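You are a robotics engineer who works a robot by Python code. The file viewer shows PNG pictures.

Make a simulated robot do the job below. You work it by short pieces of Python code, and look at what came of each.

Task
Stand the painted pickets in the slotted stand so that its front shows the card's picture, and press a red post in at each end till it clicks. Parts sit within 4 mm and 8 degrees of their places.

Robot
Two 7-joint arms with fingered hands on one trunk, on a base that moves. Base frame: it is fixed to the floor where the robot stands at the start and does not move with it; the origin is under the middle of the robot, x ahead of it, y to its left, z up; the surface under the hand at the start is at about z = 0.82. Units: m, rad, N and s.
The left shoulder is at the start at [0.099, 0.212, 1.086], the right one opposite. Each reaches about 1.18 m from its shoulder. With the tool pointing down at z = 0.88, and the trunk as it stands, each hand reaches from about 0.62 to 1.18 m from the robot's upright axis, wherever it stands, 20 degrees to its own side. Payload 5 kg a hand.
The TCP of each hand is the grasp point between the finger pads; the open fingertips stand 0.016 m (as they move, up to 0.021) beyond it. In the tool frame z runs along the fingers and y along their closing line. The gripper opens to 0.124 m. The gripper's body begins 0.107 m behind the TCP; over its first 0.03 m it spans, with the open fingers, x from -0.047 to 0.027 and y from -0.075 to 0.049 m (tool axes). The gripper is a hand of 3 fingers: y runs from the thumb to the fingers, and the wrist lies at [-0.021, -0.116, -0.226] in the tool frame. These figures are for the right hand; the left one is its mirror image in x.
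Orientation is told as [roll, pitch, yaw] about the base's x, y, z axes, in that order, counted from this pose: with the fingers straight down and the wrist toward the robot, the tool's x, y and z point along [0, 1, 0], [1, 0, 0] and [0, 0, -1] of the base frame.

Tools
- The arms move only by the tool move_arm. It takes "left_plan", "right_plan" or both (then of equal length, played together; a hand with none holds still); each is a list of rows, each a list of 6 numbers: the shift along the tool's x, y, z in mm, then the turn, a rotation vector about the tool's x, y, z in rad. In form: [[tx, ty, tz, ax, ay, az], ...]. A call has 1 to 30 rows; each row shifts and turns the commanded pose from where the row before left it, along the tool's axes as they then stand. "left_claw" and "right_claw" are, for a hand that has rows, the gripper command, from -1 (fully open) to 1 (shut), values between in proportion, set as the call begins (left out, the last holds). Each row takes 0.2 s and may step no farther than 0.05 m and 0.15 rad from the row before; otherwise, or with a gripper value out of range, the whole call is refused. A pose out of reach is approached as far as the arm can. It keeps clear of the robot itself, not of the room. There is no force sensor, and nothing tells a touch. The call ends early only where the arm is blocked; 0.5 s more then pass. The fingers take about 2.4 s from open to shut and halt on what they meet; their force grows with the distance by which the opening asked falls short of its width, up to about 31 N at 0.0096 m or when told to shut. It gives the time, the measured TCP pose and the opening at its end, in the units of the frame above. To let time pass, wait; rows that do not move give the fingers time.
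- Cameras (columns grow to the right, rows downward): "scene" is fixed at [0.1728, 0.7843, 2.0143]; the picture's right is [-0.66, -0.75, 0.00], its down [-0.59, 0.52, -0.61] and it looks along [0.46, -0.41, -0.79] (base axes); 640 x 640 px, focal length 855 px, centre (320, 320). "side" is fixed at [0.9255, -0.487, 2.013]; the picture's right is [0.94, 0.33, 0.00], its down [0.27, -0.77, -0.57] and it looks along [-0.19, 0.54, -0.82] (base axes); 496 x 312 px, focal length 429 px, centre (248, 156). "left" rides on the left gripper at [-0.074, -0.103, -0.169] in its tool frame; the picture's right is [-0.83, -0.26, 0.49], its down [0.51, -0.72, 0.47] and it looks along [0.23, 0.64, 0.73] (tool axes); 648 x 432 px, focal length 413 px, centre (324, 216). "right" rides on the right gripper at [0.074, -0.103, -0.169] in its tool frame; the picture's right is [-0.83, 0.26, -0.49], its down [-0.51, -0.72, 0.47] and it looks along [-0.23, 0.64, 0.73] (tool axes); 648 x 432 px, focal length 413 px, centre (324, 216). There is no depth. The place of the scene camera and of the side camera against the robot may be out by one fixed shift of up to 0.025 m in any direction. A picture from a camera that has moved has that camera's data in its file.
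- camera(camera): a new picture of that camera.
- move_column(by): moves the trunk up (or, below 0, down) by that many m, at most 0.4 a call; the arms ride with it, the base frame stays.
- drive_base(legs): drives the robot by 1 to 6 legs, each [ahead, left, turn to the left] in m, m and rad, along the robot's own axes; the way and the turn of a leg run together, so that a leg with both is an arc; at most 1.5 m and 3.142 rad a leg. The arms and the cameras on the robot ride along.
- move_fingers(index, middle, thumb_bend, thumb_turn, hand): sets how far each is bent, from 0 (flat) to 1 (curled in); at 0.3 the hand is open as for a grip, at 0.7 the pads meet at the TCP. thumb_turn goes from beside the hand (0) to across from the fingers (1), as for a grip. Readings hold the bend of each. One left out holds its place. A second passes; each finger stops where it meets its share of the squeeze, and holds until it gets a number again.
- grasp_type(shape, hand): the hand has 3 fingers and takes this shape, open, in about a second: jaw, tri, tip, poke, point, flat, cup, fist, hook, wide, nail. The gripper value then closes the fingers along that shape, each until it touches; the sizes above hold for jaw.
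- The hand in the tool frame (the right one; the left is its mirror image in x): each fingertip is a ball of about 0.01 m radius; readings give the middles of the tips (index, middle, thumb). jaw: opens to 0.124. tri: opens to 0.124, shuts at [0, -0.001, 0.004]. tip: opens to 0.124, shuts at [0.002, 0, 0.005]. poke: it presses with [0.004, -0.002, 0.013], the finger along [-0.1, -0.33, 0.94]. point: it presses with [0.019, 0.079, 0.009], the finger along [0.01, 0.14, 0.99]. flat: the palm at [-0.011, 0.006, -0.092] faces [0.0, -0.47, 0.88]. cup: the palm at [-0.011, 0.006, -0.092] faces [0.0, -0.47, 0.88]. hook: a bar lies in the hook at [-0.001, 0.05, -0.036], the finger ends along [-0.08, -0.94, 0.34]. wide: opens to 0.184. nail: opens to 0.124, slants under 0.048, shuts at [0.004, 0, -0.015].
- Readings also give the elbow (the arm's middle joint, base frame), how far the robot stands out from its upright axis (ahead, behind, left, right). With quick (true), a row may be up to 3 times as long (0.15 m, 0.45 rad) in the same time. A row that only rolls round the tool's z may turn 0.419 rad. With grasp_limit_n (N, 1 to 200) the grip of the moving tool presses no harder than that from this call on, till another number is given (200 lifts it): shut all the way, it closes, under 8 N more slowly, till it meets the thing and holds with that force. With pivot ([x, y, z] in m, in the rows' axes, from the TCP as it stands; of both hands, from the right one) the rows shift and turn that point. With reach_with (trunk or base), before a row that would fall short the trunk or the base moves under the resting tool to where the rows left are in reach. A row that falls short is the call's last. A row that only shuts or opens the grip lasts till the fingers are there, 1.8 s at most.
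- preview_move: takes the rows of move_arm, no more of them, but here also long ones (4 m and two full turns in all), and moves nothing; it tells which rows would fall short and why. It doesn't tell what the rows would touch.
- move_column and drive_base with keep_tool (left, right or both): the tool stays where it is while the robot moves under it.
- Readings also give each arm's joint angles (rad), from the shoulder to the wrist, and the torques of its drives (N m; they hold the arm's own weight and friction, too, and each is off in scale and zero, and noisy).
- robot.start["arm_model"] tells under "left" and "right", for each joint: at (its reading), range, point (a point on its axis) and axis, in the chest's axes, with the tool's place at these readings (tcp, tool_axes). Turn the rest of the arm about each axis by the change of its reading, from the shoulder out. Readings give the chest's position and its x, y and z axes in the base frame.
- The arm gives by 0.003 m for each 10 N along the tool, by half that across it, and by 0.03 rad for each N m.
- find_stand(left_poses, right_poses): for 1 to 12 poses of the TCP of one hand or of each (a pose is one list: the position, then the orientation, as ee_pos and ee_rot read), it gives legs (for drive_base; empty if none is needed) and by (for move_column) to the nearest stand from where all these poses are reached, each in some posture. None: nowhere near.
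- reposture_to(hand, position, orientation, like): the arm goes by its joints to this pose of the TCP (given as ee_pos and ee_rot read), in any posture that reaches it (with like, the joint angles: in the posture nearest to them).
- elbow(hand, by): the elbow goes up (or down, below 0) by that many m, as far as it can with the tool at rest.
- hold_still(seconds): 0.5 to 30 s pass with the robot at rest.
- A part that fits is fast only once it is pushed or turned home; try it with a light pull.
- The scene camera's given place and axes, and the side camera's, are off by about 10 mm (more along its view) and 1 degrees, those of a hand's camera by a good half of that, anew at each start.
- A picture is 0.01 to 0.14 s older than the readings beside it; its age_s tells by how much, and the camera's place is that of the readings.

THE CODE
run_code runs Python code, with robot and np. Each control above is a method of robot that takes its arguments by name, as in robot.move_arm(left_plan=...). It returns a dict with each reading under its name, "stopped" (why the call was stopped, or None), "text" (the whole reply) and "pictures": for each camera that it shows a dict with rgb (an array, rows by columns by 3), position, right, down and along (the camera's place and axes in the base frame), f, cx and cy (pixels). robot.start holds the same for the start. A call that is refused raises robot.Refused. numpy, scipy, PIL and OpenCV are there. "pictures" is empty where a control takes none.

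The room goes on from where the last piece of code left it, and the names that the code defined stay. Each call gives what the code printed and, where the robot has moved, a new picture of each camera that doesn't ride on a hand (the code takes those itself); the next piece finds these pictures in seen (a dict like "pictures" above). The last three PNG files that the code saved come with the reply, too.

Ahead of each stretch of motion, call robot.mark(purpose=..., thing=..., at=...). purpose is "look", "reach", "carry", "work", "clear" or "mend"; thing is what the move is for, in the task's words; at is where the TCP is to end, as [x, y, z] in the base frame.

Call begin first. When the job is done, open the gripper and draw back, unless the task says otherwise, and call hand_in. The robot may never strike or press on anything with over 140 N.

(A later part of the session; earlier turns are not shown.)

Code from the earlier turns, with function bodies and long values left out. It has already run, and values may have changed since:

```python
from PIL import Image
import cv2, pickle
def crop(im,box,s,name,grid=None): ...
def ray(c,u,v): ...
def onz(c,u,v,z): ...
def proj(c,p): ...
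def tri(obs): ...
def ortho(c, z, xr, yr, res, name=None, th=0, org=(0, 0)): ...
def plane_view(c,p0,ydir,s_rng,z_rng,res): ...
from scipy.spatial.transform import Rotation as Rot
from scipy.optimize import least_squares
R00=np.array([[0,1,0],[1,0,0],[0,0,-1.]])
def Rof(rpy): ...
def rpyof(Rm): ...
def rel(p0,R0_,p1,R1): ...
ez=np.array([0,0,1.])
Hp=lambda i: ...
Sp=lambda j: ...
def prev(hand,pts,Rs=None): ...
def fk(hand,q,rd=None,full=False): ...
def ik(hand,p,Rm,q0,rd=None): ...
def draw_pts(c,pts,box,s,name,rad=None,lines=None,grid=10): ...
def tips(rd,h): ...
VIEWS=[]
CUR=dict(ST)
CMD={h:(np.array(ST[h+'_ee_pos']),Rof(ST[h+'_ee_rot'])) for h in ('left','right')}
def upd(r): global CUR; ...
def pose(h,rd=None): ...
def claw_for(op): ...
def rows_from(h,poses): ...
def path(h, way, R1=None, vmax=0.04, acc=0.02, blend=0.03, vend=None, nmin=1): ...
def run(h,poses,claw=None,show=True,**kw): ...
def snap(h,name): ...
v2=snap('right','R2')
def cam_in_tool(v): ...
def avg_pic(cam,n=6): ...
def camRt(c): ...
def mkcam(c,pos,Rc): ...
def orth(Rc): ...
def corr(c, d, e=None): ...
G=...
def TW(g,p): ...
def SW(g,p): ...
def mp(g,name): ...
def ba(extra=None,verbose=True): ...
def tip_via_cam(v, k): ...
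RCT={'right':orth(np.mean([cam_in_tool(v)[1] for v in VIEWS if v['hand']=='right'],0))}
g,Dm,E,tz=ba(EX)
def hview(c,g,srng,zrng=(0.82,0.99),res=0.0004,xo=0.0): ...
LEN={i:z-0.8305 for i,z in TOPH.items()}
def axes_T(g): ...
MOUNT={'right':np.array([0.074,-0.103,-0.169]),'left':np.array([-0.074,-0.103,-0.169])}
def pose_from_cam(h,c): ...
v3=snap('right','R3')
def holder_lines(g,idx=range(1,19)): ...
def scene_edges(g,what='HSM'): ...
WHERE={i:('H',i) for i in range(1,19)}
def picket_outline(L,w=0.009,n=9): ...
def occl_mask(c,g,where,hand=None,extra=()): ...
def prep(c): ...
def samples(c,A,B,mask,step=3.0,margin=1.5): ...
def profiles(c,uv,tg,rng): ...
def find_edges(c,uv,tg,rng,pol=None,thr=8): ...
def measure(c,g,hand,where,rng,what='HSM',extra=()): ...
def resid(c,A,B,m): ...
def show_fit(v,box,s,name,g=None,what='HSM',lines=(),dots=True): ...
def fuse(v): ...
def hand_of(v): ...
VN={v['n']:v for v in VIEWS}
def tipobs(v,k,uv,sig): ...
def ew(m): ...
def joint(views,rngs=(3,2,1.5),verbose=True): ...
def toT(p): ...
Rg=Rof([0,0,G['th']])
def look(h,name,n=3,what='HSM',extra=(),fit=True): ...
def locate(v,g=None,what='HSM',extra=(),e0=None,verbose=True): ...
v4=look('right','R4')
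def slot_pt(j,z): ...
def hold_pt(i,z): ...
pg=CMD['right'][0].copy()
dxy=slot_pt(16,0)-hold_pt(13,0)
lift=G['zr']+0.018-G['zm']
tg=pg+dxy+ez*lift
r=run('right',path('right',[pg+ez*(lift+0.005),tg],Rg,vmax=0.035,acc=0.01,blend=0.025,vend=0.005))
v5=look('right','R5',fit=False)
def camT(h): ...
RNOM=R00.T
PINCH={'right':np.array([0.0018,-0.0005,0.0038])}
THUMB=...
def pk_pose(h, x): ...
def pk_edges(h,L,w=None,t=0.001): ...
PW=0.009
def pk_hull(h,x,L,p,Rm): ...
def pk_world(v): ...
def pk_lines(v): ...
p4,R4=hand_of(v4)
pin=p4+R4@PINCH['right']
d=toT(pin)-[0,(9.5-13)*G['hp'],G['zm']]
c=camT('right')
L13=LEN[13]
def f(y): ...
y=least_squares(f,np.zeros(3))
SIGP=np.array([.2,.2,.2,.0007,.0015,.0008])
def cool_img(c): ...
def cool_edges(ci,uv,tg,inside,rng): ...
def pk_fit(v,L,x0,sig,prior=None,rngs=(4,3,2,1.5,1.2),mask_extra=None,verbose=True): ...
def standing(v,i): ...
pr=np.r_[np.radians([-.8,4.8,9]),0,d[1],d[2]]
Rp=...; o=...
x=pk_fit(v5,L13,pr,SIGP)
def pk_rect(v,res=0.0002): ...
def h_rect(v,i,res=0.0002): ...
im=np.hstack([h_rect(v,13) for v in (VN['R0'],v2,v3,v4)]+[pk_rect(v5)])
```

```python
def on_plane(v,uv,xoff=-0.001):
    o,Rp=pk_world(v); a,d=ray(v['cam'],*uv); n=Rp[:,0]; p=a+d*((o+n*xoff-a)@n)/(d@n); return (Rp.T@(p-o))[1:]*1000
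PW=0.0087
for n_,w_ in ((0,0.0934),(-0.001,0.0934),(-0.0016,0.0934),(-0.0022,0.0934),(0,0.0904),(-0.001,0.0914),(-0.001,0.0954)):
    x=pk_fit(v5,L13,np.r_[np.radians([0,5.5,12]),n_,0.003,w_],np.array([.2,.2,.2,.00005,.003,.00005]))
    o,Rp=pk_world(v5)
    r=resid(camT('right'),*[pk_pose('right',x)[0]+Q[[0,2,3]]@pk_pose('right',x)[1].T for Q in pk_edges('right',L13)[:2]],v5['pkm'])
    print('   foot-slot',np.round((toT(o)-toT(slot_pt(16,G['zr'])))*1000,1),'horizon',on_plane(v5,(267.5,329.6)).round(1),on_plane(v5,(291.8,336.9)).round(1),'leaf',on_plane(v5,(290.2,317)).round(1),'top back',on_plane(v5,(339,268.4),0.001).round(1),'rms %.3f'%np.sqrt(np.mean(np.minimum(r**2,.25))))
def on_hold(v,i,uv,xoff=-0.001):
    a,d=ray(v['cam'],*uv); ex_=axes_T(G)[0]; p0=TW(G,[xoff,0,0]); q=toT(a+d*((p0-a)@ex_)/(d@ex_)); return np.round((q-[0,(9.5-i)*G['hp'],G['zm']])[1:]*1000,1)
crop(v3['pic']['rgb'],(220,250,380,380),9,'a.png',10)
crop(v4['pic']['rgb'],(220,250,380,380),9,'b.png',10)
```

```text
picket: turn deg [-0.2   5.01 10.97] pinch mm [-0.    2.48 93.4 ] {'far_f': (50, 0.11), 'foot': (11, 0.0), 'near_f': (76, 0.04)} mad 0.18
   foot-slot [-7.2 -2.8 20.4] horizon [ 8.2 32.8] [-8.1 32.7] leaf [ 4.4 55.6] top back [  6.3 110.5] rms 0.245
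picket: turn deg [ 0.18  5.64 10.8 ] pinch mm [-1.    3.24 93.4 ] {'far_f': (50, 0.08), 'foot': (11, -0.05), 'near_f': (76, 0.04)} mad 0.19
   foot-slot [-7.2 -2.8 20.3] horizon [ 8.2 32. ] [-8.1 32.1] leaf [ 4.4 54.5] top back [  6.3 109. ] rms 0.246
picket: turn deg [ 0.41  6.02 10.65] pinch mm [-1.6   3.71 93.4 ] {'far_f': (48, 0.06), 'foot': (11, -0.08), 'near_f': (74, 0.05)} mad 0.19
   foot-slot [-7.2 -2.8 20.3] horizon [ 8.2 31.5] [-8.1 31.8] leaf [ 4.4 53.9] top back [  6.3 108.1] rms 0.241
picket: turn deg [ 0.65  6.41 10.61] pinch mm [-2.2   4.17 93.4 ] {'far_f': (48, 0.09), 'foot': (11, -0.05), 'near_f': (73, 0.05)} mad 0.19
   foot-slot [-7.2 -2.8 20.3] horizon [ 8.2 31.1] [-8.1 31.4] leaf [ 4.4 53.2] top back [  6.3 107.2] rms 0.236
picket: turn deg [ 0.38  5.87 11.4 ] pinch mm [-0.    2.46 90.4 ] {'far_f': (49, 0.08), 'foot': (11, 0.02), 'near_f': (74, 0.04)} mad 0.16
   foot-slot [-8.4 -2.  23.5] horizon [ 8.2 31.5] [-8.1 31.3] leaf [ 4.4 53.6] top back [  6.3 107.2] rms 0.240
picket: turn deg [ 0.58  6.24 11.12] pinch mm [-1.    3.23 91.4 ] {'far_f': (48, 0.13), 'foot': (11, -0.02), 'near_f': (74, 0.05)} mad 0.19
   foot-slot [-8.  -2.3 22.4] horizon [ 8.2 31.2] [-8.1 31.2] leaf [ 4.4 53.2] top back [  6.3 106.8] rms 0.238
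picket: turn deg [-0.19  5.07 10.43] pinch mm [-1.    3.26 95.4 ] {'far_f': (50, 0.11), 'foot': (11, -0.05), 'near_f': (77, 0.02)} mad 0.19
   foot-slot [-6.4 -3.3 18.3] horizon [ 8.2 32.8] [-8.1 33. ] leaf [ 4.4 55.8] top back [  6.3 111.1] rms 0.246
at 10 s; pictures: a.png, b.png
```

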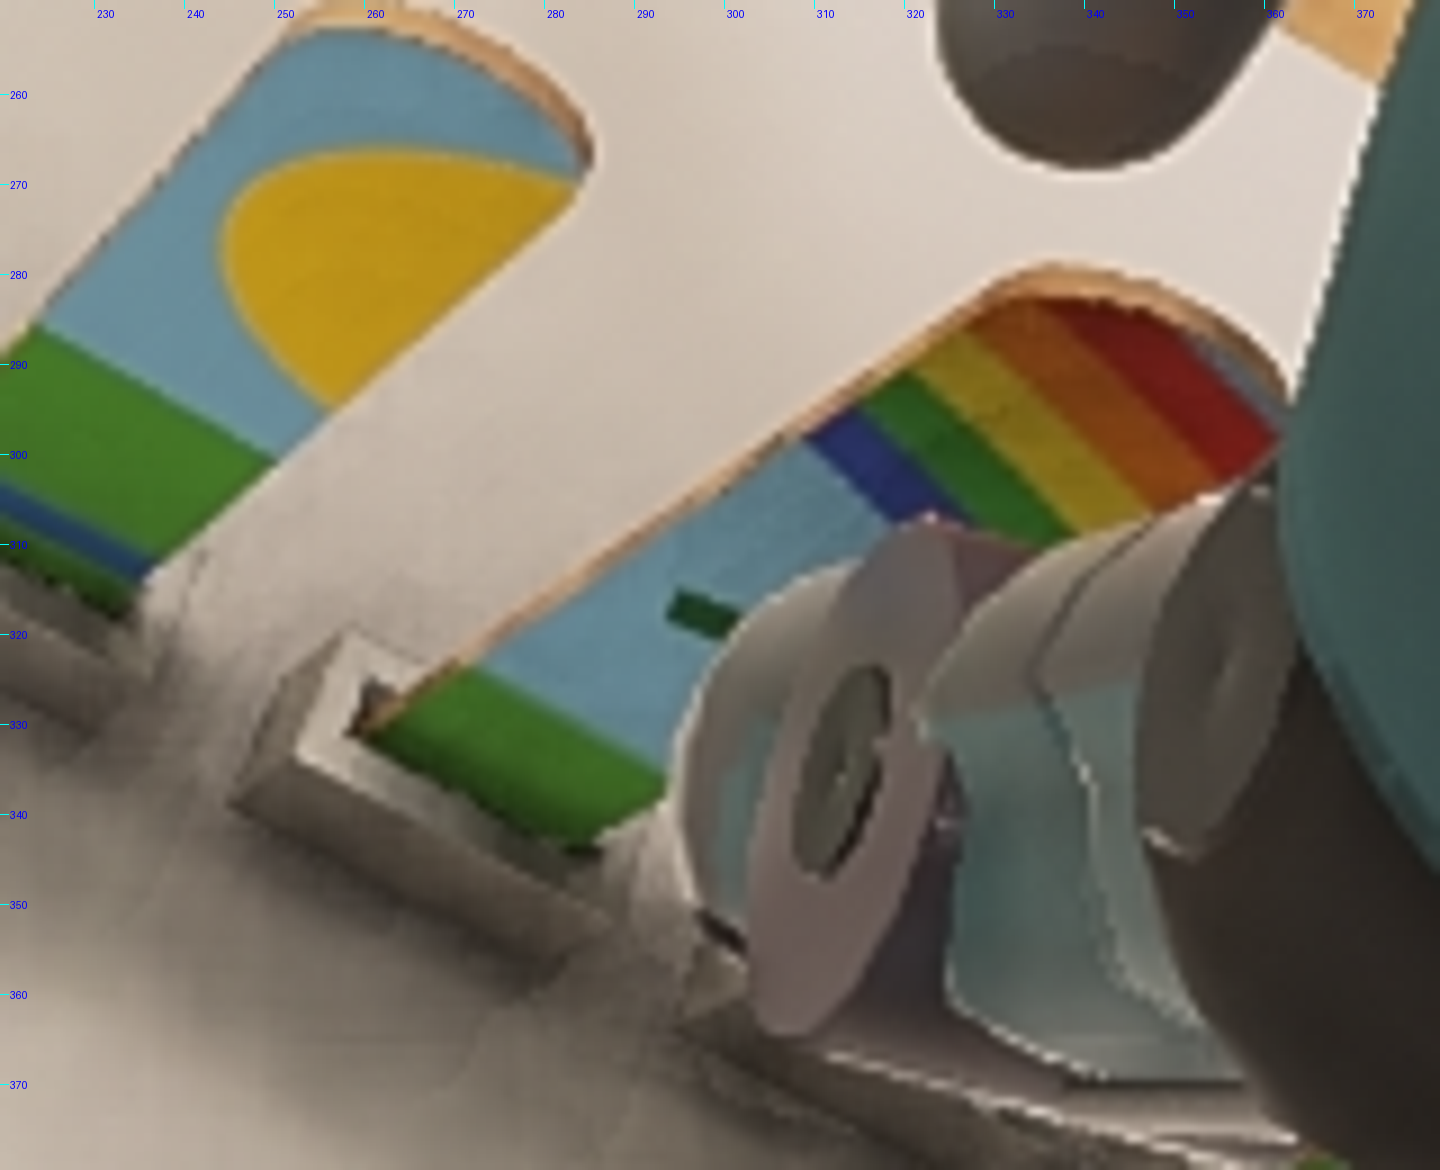

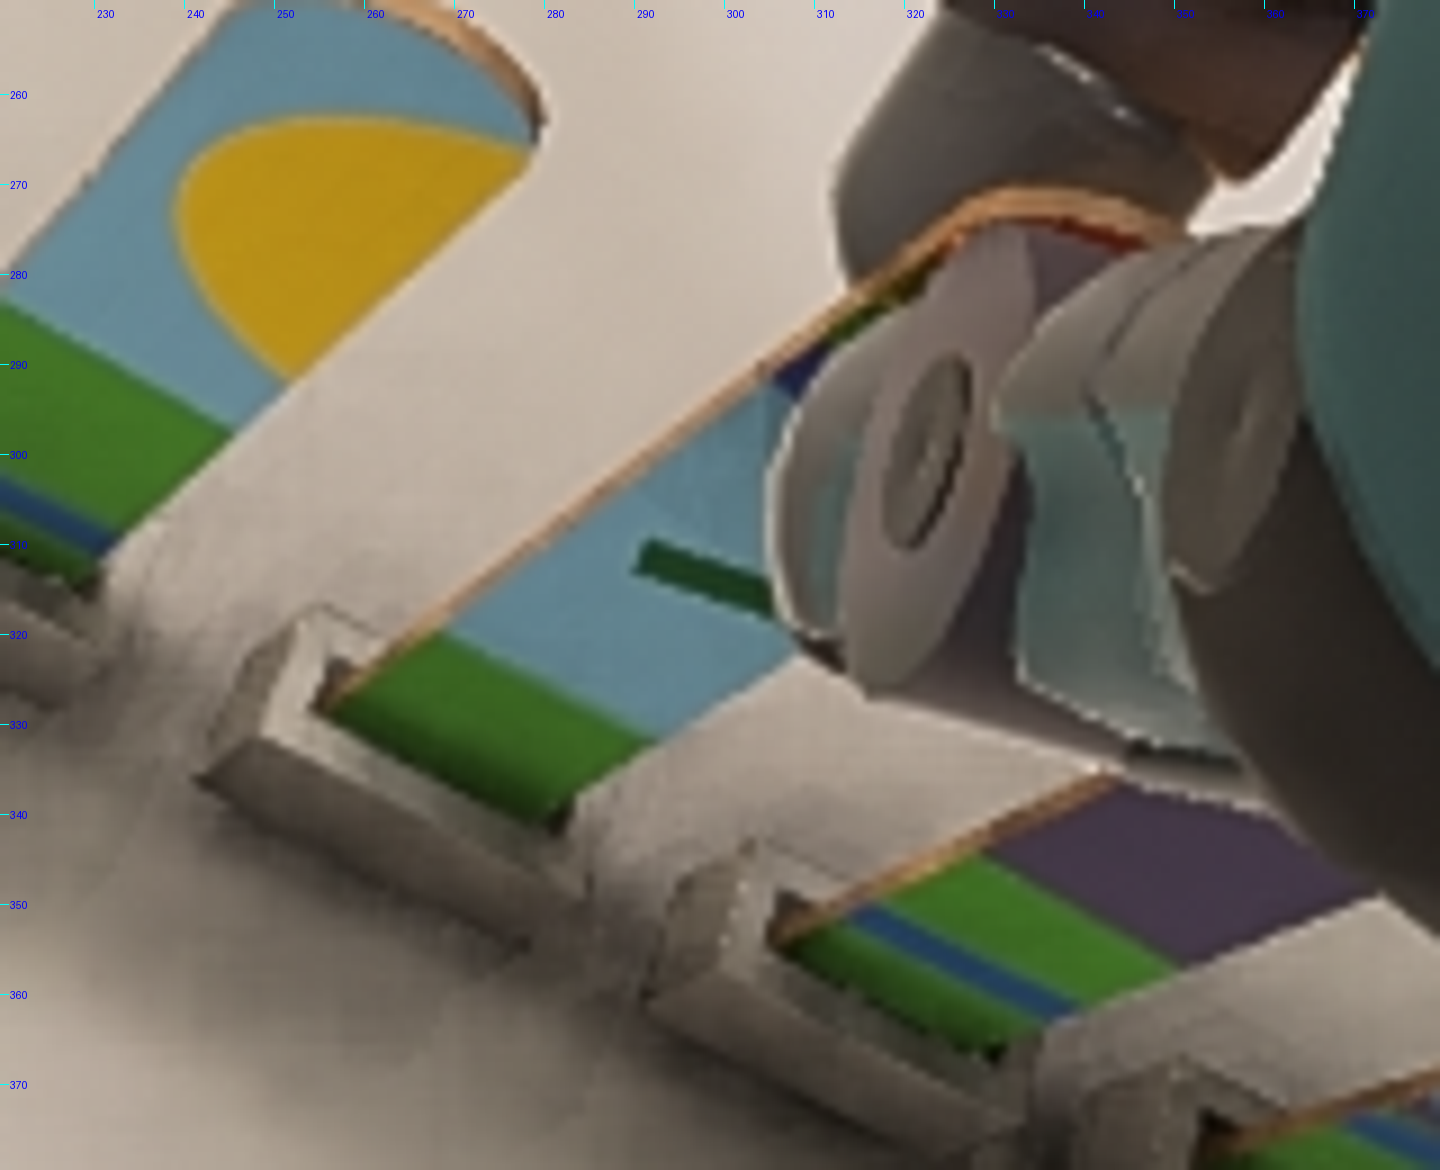

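```python
PINCH['right']=np.array([0.0003,0.0017,0.0038])
SIGP=np.array([.2,.2,.2,.0003,.002,.0002])
x=pk_fit(v5,L13,np.r_[np.radians([0.6,6.3,10.6]),0,0.0027,0.094],SIGP)
def Rup(): return Rot.from_euler('z',G['th']+G['sth']).as_matrix()
def hand_for(h,x,foot,Rp_w=None):
    o,Rp=pk_pose(h,x); Rm=(Rup() if Rp_w is None else Rp_w)@Rp.T
    return np.asarray(foot)-Rm@o,Rm
LOG=[]
def report(v,j):
    h=v['hand']; o,Rp=pk_world(v); d=toT(o)-toT(slot_pt(j,G['zr'])); p,Rm=hand_of(v)
    a=np.degrees(Rot.from_matrix(Rup().T@Rp).as_rotvec())
    e=toT(p)-toT(CMD[h][0]); er=Rot.from_matrix(Rm@CMD[h][1].T).as_rotvec(); LOG.append((v['n'],h,e,er))
    print('foot - slot mm',np.round(d*1000,2),'lean deg',a.round(2),'| hand - cmd mm',np.round(e*1000,1),np.round(er*1000,1)); return d,a
def cmd_delta(v,p_des,R_des,gain=1.0):
    h=v['hand']; p,Rm=hand_of(v); pc,Rc=CMD[h]
    dr=Rot.from_matrix(Rc@Rm.T).as_rotvec()*gain
    return p_des+gain*(pc-p),Rot.from_rotvec(dr).as_matrix()@R_des
report(v5,16)
p_des,R_des=hand_for('right',x,slot_pt(16,G['zr']+0.004)); print(p_des,rpyof(R_des))
pc,Rc=cmd_delta(v5,p_des,R_des,0.7)
r=run('right',path('right',[pc],Rc,vmax=0.006,acc=0.004,vend=0.002))
def look_pk(h,name,x,L,j,prior=None,sig=None,img=True,box=None,s=9):
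    v=look(h,name,fit=False)
    x=pk_fit(v,L,x,SIGP if sig is None else sig,prior=prior)
    v['extra']=[pk_hull(h,x,L,v['p0'],v['R0'])]; locate(v,extra=v['extra'])
    d,a=report(v,j)
    if img: show_pk(v,j,'a.png')
    return v,x,d,a
def slot_lines(j):
    y=(9.5-j)*G['sp']; hl=G['sp']/2-G['dv']; s=G['sw']
    return [(SW(G,[(-s,y+hl,G['zr']),(s,y+hl,G['zr']),(s,y-hl,G['zr']),(-s,y-hl,G['zr']),(-s,y+hl,G['zr'])]),(0,255,255))]
def show_pk(v,j,name,s=9):
    o,Rp=pk_world(v); u,w=proj(v['cam'],o); sgn=1 if v['hand']=='right' else -1
    box=(int(u-45),int(w-80),int(u+95),int(w+30)) if sgn>0 else (int(u-95),int(w-80),int(u+45),int(w+30))
    sh=[o+Rp@[xx,yy,0] for xx,yy in ((-.001,.009),(.001,.009),(.001,-.009),(-.001,-.009),(-.001,.009))]
    sh=[np.r_[q[:2],G['zr']] for q in sh]
    show_fit(v,box,s,name,lines=pk_lines(v)[:4]+slot_lines(j)+[(sh,(255,255,0))])
v6,x,d,a=look_pk('right','R6',x,L13,16,prior=np.r_[x[:3],0,0.0027,0.094])
```

```text
picket: turn deg [ 0.46  6.1  10.57] pinch mm [-0.01  2.05 93.99] {'far_f': (49, 0.07), 'foot': (11, -0.02), 'near_f': (74, 0.05)} mad 0.19
foot - slot mm [-7.03 -2.93 19.93] lean deg [ 0.52  6.03 10.68] | hand - cmd mm [-1.1 -0.9  1.3] [ 1.5 -0.9  1. ]
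[0.6621 0.0656 0.9591] [ 0.0019 -0.1067  0.0019]
right t 10.8 rows 4 stopped None pos [0.6628 0.0653 0.9589] err mm [ 0.1 -1.1  0.7] rot err [-0.0028  0.002  -0.0006] open 0.0
picket: turn deg [0.45 5.85 9.89] pinch mm [-0.02  1.73 94.  ] {'far_f': (49, 0.02), 'foot': (11, -0.03), 'near_f': (74, 0.04)} mad 0.16
R6 n 844 mad 0.18 e [ 0.3  0.4 -0.7  0.1 -1.2 -0.2]
foot - slot mm [-0.96 -0.53  4.  ] lean deg [-0.15 -0.03 -0.67] | hand - cmd mm [-1.8 -1.3  0.9] [-2.3  2.7  0.9]
at 11 s; pictures: scene, side, a.png
```

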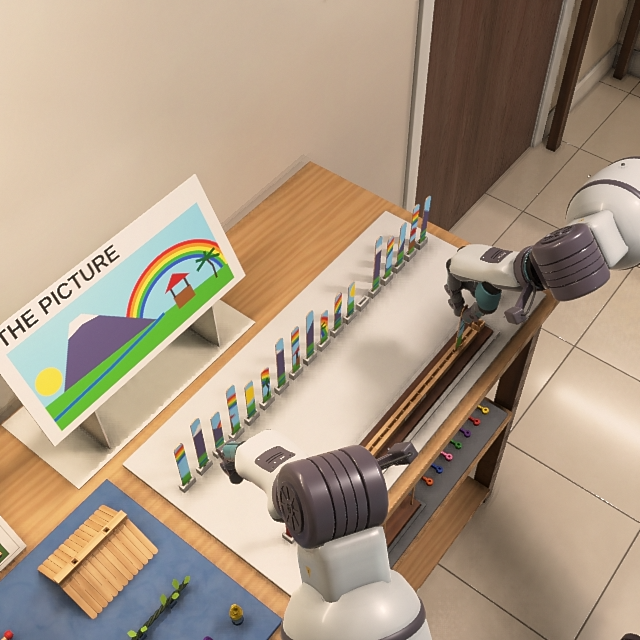

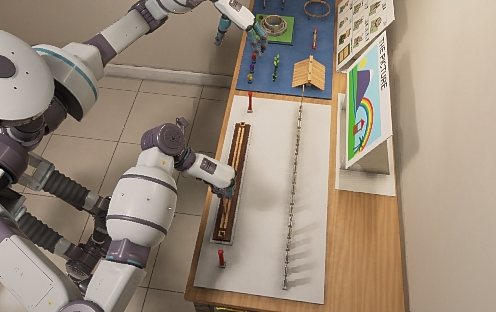

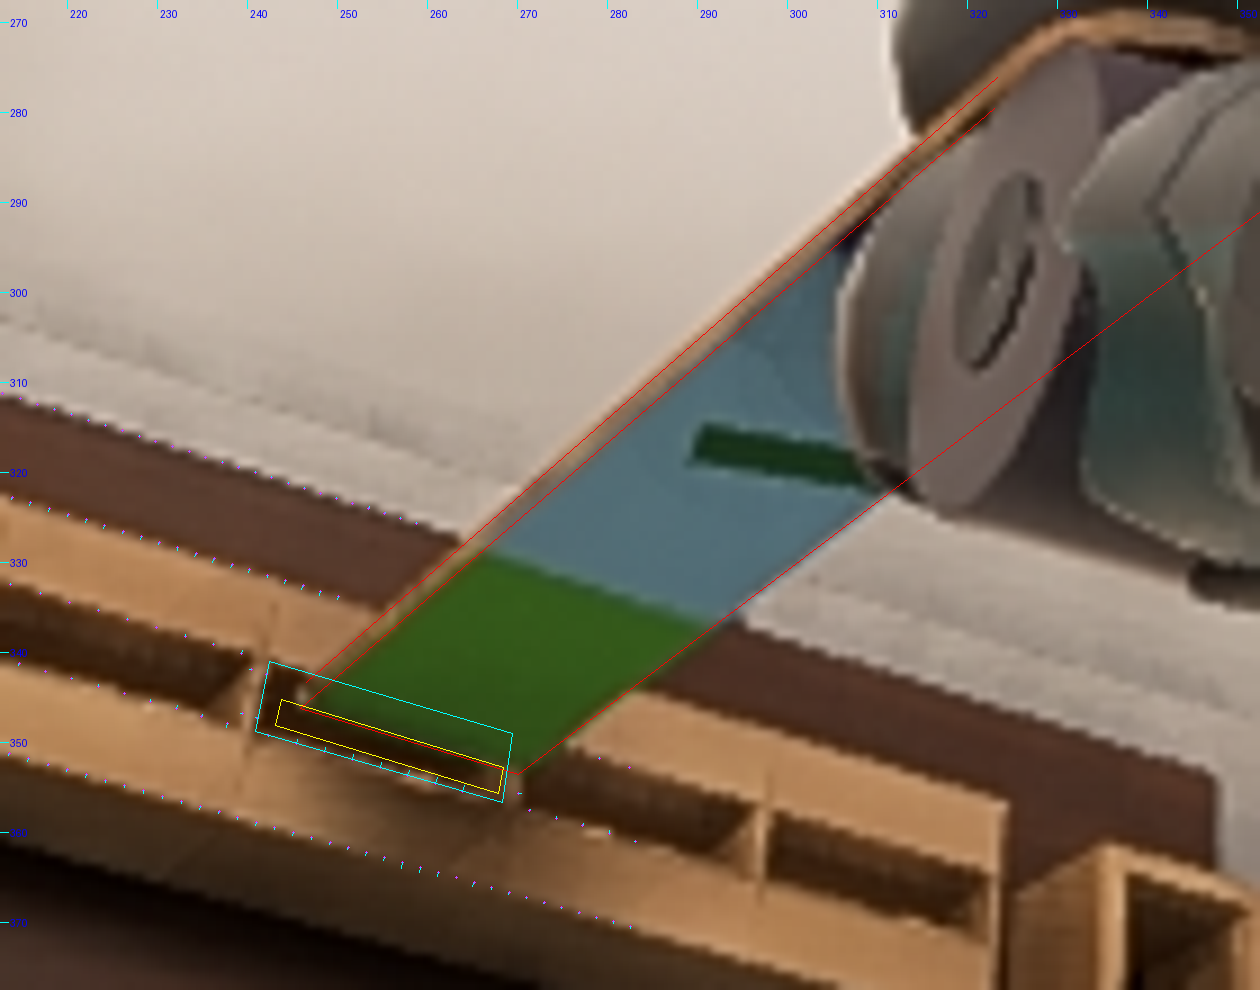

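```python
ex,ey=axes_T(G)
pc,Rc=CMD['right']; p1=pc-ex*d[0]-ey*d[1]
r=run('right',[(p1-ez*0.001,Rc),(p1-ez*0.005,Rc),(p1-ez*0.010,Rc)])
def look_in(h,name,x,L,j,img=True):
    # picket partly in the slot: leave out what the rail hides
    v=look(h,name,fit=False); v['pk']=x; v['pkL']=L
    v['extra']=[pk_hull(h,x,L,v['p0'],v['R0'])]; locate(v,extra=v['extra'])
    y=(9.5-j)*G['sp']; m=np.zeros((432,648),np.uint8)
    q=SW(G,[(xx,y+yy,G['zr']) for xx in (-0.02,0.0005) for yy in (-.03,.03)])
    cv2.fillConvexPoly(m,cv2.convexHull(np.round(proj(v['cam'],q)).astype(np.int32)),1)
    x2=pk_fit(v,L,x,np.array([.05,.05,.02,.0003,.001,.0002]),mask_extra=m,rngs=(3,2,1.5))
    d,a=report(v,j)
    if img:
        v['pk']=x; show_pk(v,j,'a.png'); v['pk']=x2
    return v,x2,d,a
v7,x2,d,a=look_in('right','R7',x,L13,16)
```

```text
right t 11.8 rows 3 stopped None pos [0.6636 0.0662 0.9485] err mm [ 0.  -0.9  0.3] rot err [-0.0028  0.002  -0.0006] open 0.0
R7 n 835 mad 0.20 e [ 0.4  0.1 -0.4  0.9 -0.8 -0.1]
picket: turn deg [ 0.06  5.93 10.05] pinch mm [-0.04  1.63 94.  ] {'far_f': (39, -0.02), 'near_f': (66, 0.04)} mad 0.14
foot - slot mm [ 0.16 -0.11 -5.99] lean deg [-0.54  0.   -0.54] | hand - cmd mm [-1.6 -0.8  0.9] [-2.   1.3  0.7]
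at 12 s; pictures: scene, side, a.png
```

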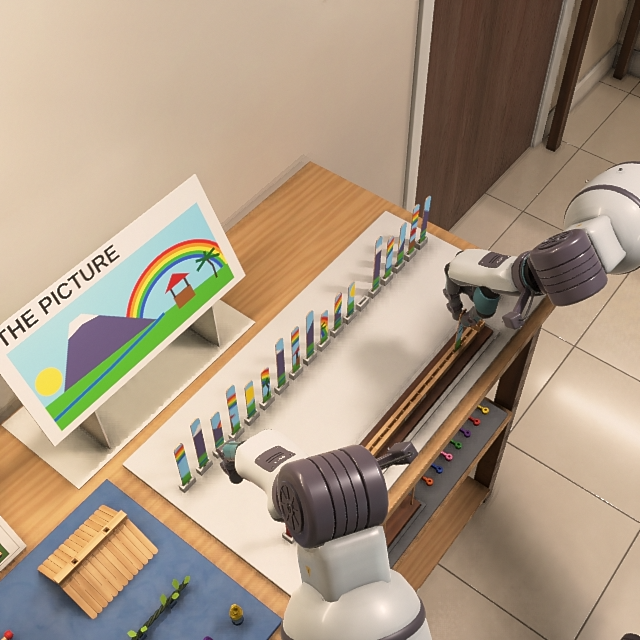

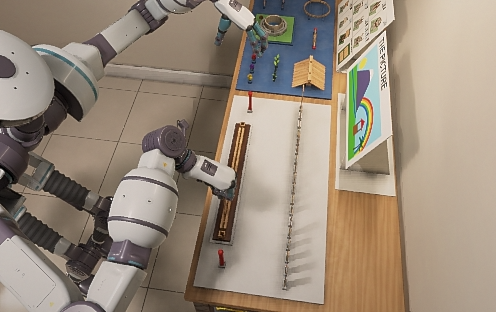

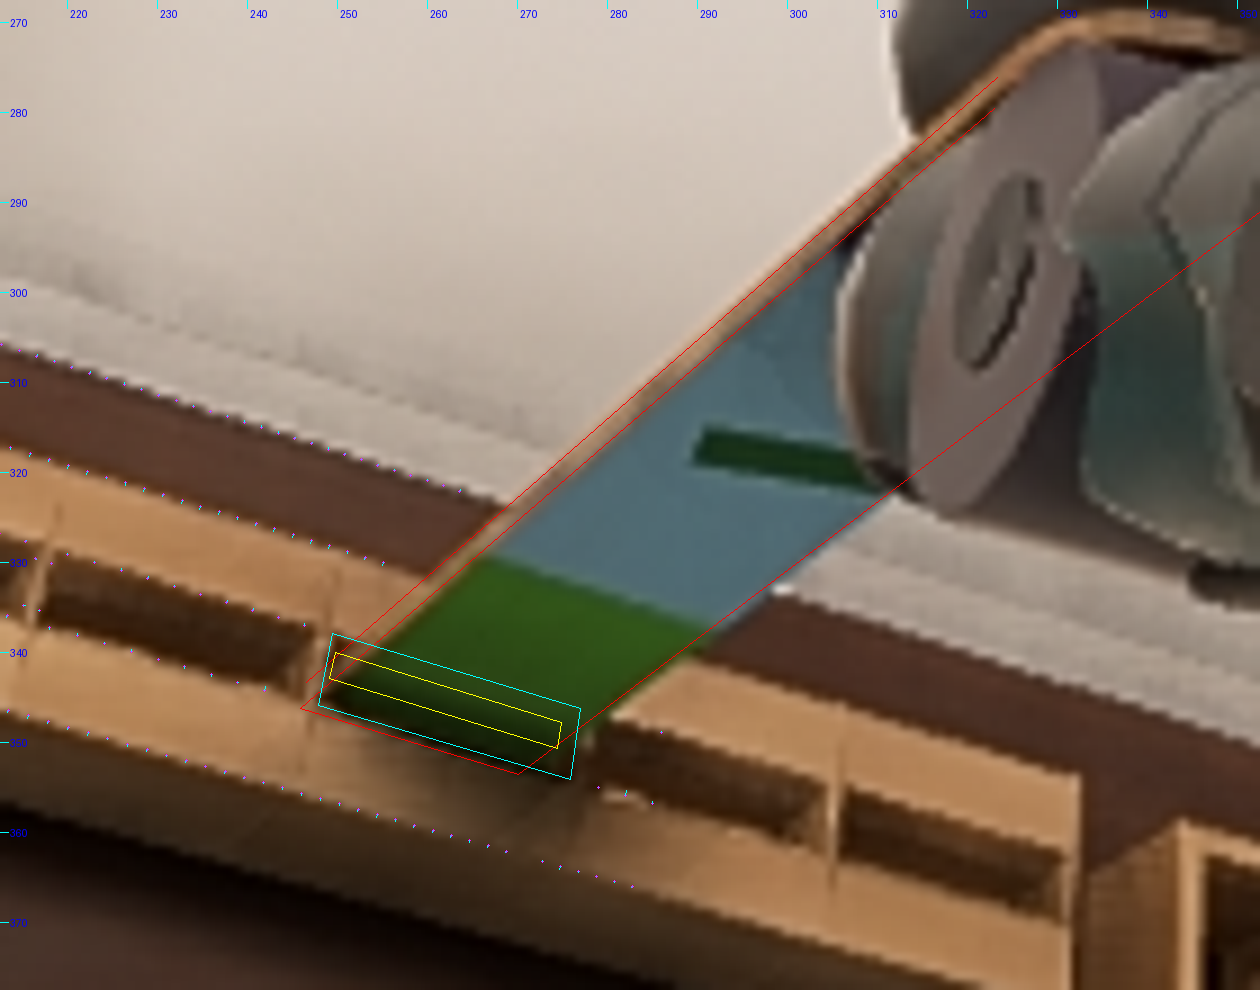

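```python
pc,Rc=CMD['right']
r=run('right',[(pc-ez*0.006,Rc),(pc-ez*0.010,Rc)])
v8,x2,d,a=look_in('right','R8',x,L13,16)
im8=v8['pic']['rgb']
sl=np.abs(im8[265:340,280:360].astype(float)/im8.mean()-v7['pic']['rgb'][265:340,280:360]/v7['pic']['rgb'].mean()).mean()
crop(im8,(220,250,380,380),9,'a.png',10)
robot.mark(purpose='clear',thing='picket in slot 16',at=[float(q) for q in CMD['right'][0]+ez*0.04])
r=run('right',[CMD['right']],claw=claw_for(0.024))
print(r['right_fingertips'])
WHERE[13]=('S',16)
v9=look('right','R9')
crop(v9['pic']['rgb'],(220,250,380,380),9,'b.png',10)
```

```text
right t 12.6 rows 2 stopped None pos [0.6623 0.0668 0.9389] err mm [-1.3 -0.3  0.7] rot err [-0.0028  0.002  -0.0006] open 0.0
R8 n 831 mad 0.20 e [ 1.3  0.4 -0.8  0.6 -0.3  0.5]
picket: turn deg [0.26 6.33 9.77] pinch mm [-0.02  1.71 94.  ] {'far_f': (30, 0.03), 'near_f': (56, 0.03)} mad 0.12
foot - slot mm [ -0.49   0.23 -15.01] lean deg [-0.26  0.35 -0.78] | hand - cmd mm [-1.7 -0.9  1.9] [-1.4  0.9  1.2]
right t 14.1 rows 1 stopped None pos [0.6637 0.0663 0.9384] err mm [ 0.1 -0.8  0.2] rot err [-0.0028  0.002  -0.0006] open 0.0256
[[0.002, 0.0215, 0.0049], [-0.013, -0.005, -0.0589], [0.0005, -0.0227, 0.0033]]
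R9 n 833 mad 0.22 e [ 0.8  0.2 -0.3  0.5 -0.8 -0.1]
at 14 s; pictures: scene, side, a.png, b.png
```

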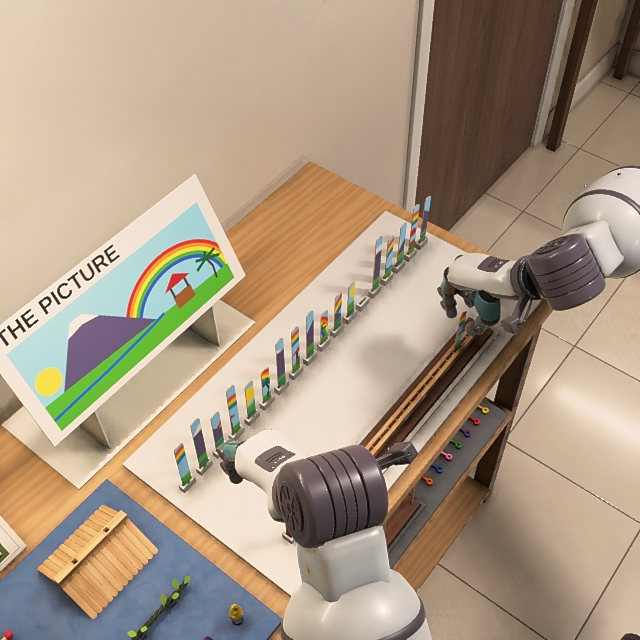

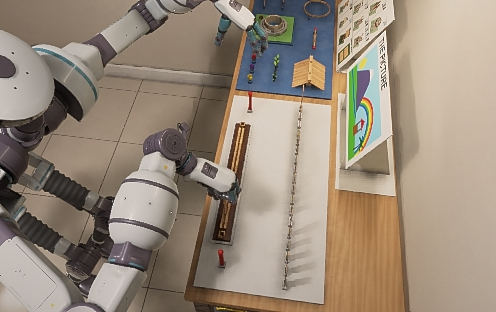

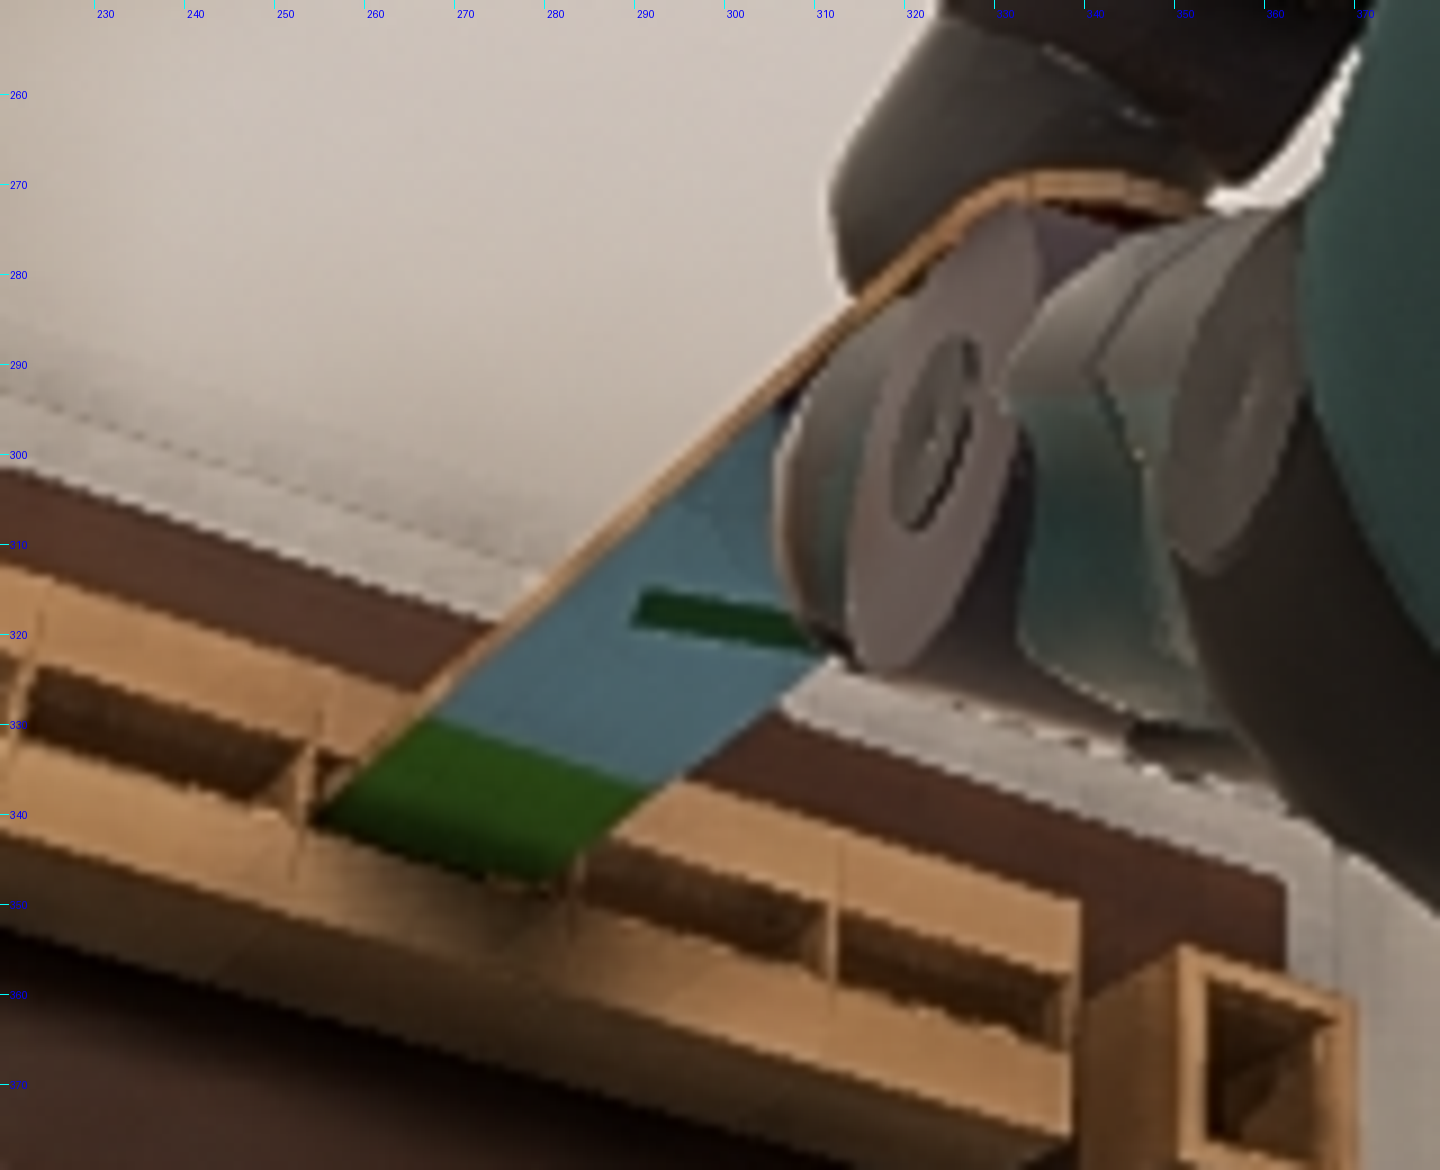

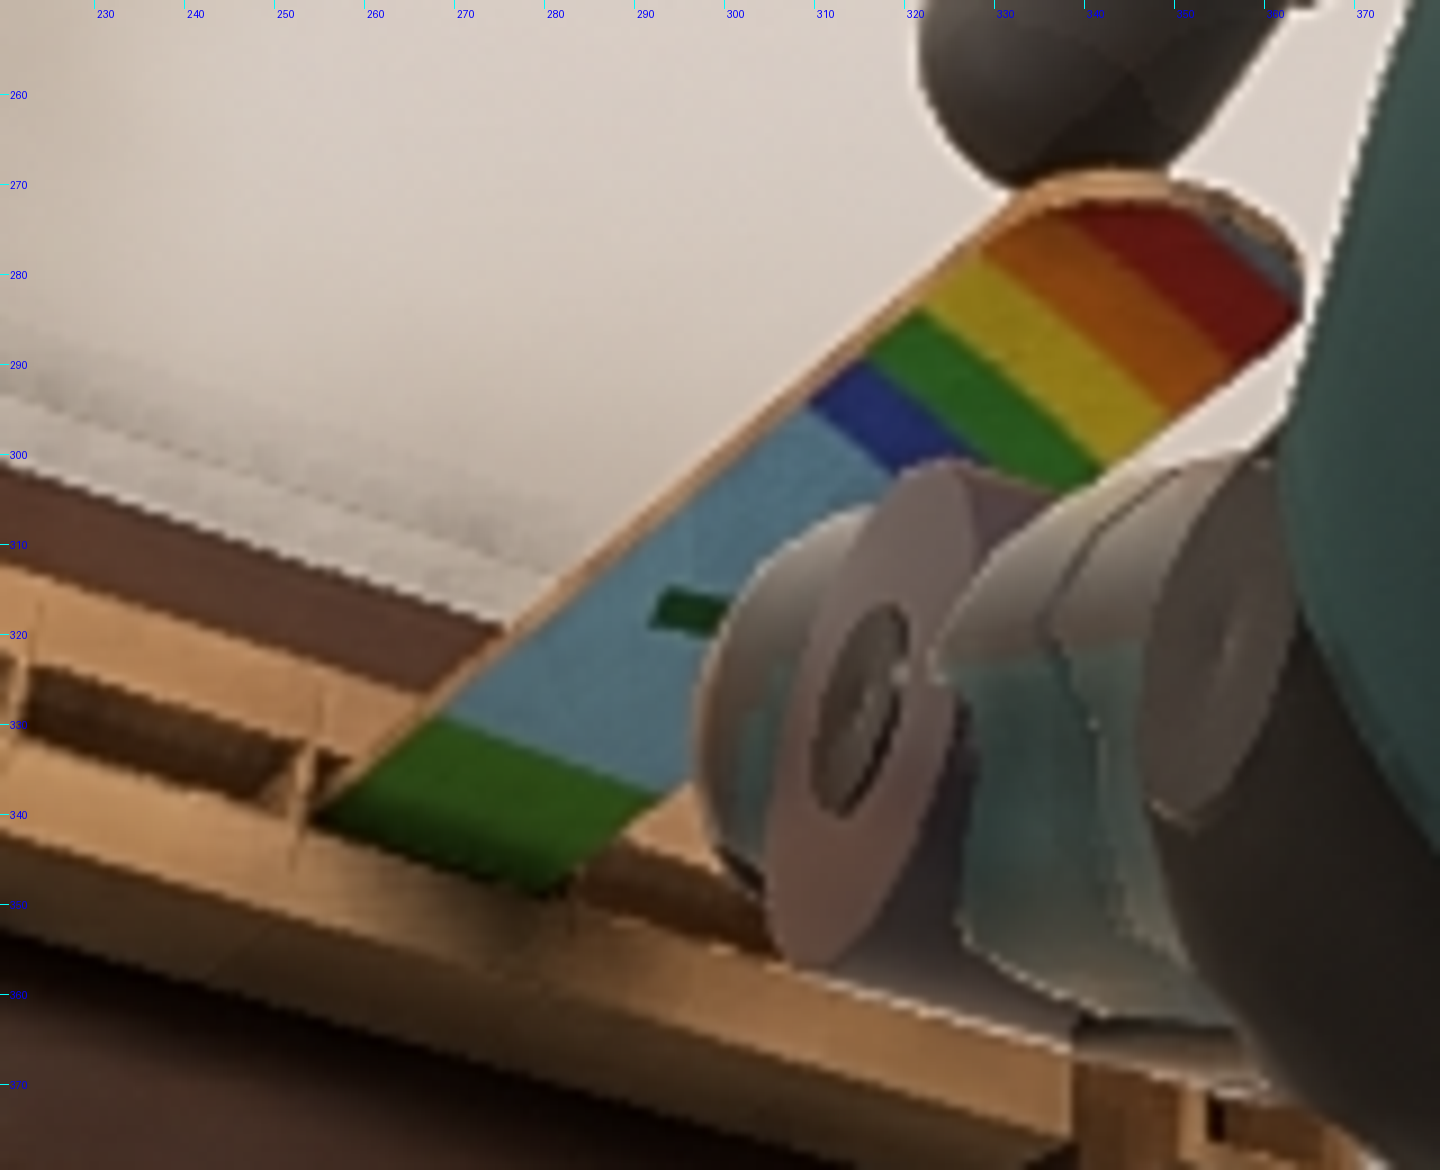

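```python
for v in (v6,v7,v8): v['where'][13]=('hand',0)
joint([v for v in VIEWS if v['n'] not in('R7','R8')],(2,1.5),verbose=False)
ex,ey=axes_T(G)
XNOM={'right':np.r_[np.radians([0.3,6.0,10.0]),0,0,0]}
XNOM['left']=np.r_[np.radians([-0.3,6.0,-10.0]),0,0,0]
PINCH['left']=np.array([-0.0012,0.0,0.0038])
BIAS={'right':np.array([-0.0014,-0.0007,0.0004]),'left':np.zeros(3)}   # hand - command, table axes
GRIPD=0.013
def Tvec(d): return ex*d[0]+ey*d[1]+ez*d[2]
def grasp_pose(h,i):
    x=XNOM[h].copy(); x[5]=LEN[i]-GRIPD
    return hand_for(h,x,hold_pt(i,G['zm']))
def tops(kind):
    out=[]
    for i,(k,j) in WHERE.items():
        if k==kind: out.append(((9.5-j)*G['hp'],G['zm']+LEN[i]) if k=='H' else (G['sy']+(9.5-j)*G['sp'],G['zb']+0.001+LEN[i]))
    return out
def top_near(kind,y,r): return max([z for yy,z in tops(kind) if abs(yy-y)<r],default=0.86)
def reach_path(h,i):
    p0=CMD[h][0]; pg,Rm=grasp_pose(h,i); pg=pg-Tvec(BIAS[h]); t0,t1=toT(p0),toT(pg)
    sgn=np.sign(t1[1]-t0[1]); slope=abs(t1[1]-t0[1])/0.19
    z0=max(top_near('S',t0[1]+sgn*0.02*slope,0.03+0.02*slope)+0.036,t0[2]+0.045)
    z1=max(top_near('H',t1[1]-sgn*0.02*slope,0.032+0.02*slope)+0.036,t1[2]+0.05)
    return path(h,[np.r_[p0[:2],z0],np.r_[pg[:2],z1],pg],Rm,vmax=0.04,acc=0.012,blend=[0.022,0.022],vend=0.005),pg
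def run2(pl,pr,claws=(None,None),**kw):
    n=max(len(pl),len(pr)); pl=pl+[pl[-1]]*(n-len(pl)); pr=pr+[pr[-1]]*(n-len(pr))
    a=dict(left_plan=rows_from('left',pl),right_plan=rows_from('right',pr))
    for h,c in zip(('left','right'),claws):
        if c is not None: a[h+'_claw']=c
    r=upd(robot.move_arm(**a,**kw)); CMD['left']=(np.array(pl[-1][0]),pl[-1][1]); CMD['right']=(np.array(pr[-1][0]),pr[-1][1])
    print('t',r['time'],'rows',n,'stopped',r['stopped'],[np.round((pose(h)[0]-CMD[h][0])*1000,1) for h in ('left','right')])
    if r['stopped']: print(r['text'])
    return r
pr,pg=reach_path('right',12)
pgl,Rl=grasp_pose('left',1); hov=pgl+ez*0.075
pl=path('left',[hov],Rl,vmax=0.04,acc=0.012,nmin=len(pr))
print(len(pr),len(pl),[np.round(toT(p),3) for p,_ in pr])
print(robot.preview_move(left_plan=rows_from('left',pl),right_plan=rows_from('right',pr+[pr[-1]]*(len(pl)-len(pr))))['text'])
```

```text
{'X0': 0.8304, 'Y0': 0.2338, 'th': 0.1858, 'zm': 0.8309, 'hp': 0.0379, 'hl': 0.0132, 'hd': 0.0052, 'hh': 0.0133, 'mx0': -0.2485, 'mx1': 0.1088, 'my0': -0.3577, 'my1': 0.3574, 'sx': -0.1941, 'sy': 0.0002, 'sth': -0.0004, 'sp': 0.021, 'rw': 0.009, 'zr': 0.8576, 'so': 0.2065, 'sh': 0.0083, 'zs': 0.8576, 'bx': 0.0256, 'by': 0.2194, 'zb': 0.8399, 'wx': 0.0336, 'wy': 0.2278, 'sw': 0.0027, 'dv': 0.0006, 'si': 0.006}
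{'left': array([ 0.7,  0.7,  5.5, -5.5, -9.9, -6.1]), 'right': array([ 1.5,  8.6,  2.3,  2.9, -7.9, -2.4]), 'scene': array([  1. ,  10.1, -18.6,  12.3, -11.5,   6.1]), 'side': array([-0.7, -3.5, 17.5,  0.9,  6.5, 14.3])} 0.00029375490153494806
10 10 [array([-0.195, -0.133,  0.95 ]), array([-0.192, -0.133,  0.973]), array([-0.161, -0.126,  0.98 ]), array([-0.123, -0.119,  0.977]), array([-0.085, -0.111,  0.974]), array([-0.046, -0.103,  0.97 ]), array([-0.009, -0.096,  0.964]), array([-0.001, -0.094,  0.938]), array([-0.001, -0.094,  0.921]), array([-0.001, -0.094,  0.916])]
every row is in reach
left fingertips at the last pose, as now bent (base frame): [[0.841, 0.569, 1.018], [0.832, 0.592, 1.017], [0.704, 0.527, 1.005]]
right fingertips at the last pose, as now bent (base frame): [[0.869, 0.142, 0.913], [0.836, 0.127, 0.974], [0.824, 0.14, 0.911]]
at 14 s; pictures: scene, side
```

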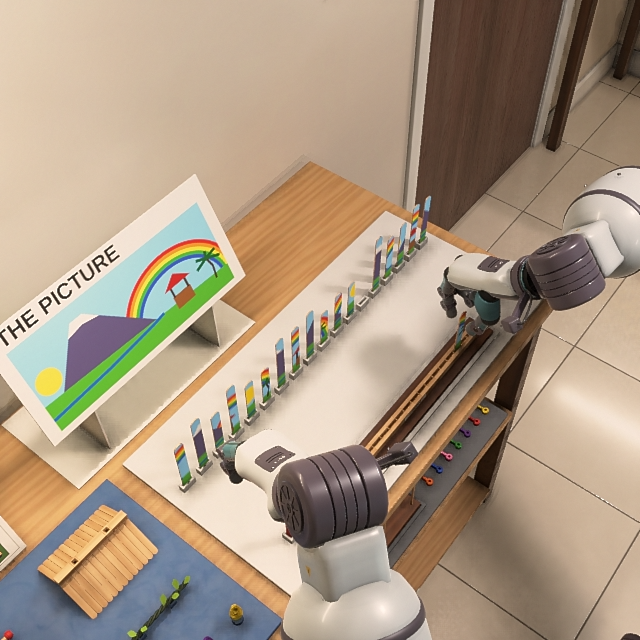

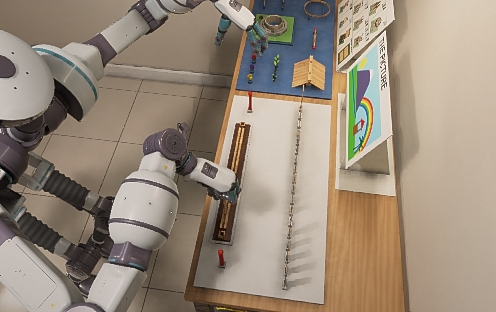

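```python
def reach_path(h,i):
    p0=CMD[h][0]; pg,Rm=grasp_pose(h,i); pg=pg-Tvec(BIAS[h]); t0,t1=toT(p0),toT(pg)
    sgn=np.sign(t1[1]-t0[1]); slope=abs(t1[1]-t0[1])/0.19
    z0=max(top_near('S',t0[1]+sgn*0.02*slope,0.03+0.02*slope)+0.042,t0[2]+0.05)
    z1=max(top_near('H',t1[1]-sgn*0.02*slope,0.032+0.02*slope)+0.038,t1[2]+0.05)
    return path(h,[np.r_[p0[:2],z0],np.r_[pg[:2],z1],pg],Rm,vmax=0.04,acc=0.011,blend=[0.022,0.022],vend=0.004),pg
pr,pg=reach_path('right',12)
pl=path('left',[hov],Rl,vmax=0.04,acc=0.012,nmin=len(pr))
robot.mark(purpose='reach',thing='picket for slot 1',at=[float(q) for q in pg])
r=upd(robot.grasp_type(shape='tip',hand='left'))
r=run2(pl,pr,claws=(claw_for(0.03),None))
def pinch_on(v,i):
    h=v['hand']; p,Rm=hand_of(v); d=toT(p+Rm@PINCH[h])-toT(hold_pt(i,G['zm']))
    e=toT(p)-toT(CMD[h][0]); er=Rot.from_matrix(Rm@CMD[h][1].T).as_rotvec(); LOG.append((v['n'],h,e,er))
    print('pinch on picket mm',np.round((d-[0,0,LEN[i]])*1000,1),'| hand - cmd',np.round(e*1000,1),np.round(er*1000,1)); return d
v=look('right','R10'); d=pinch_on(v,12)
crop(v['pic']['rgb'],(200,230,400,380),6,'a.png',10)
vl=look('left','L1'); print(CUR['left_fingertips'])
show_fit(vl,(200,100,648,432),3.5,'b.png')
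```

```text
t 17.9 rows 11 stopped None [array([ 1.2,  1.2, -1.5]), array([1. , 0.1, 0.5])]
R10 n 353 mad 0.26 e [ 0.4  1.8 -0.7  0.5  0.5  0.1]
pinch on picket mm [  0.   -0.5 -13. ] | hand - cmd [-1.4 -1.2  0.4] [ 2.2 -0.7 -0.2]
L1 n 306 mad 0.10 e [-1.   0.3 -1.4 -1.1 -0.6 -0.8]
[[-0.002, 0.0234, 0.0051], [0.0134, -0.0042, -0.0566], [-0.0006, -0.0263, 0.0026]]
at 18 s; pictures: scene, side, a.png, b.png
```

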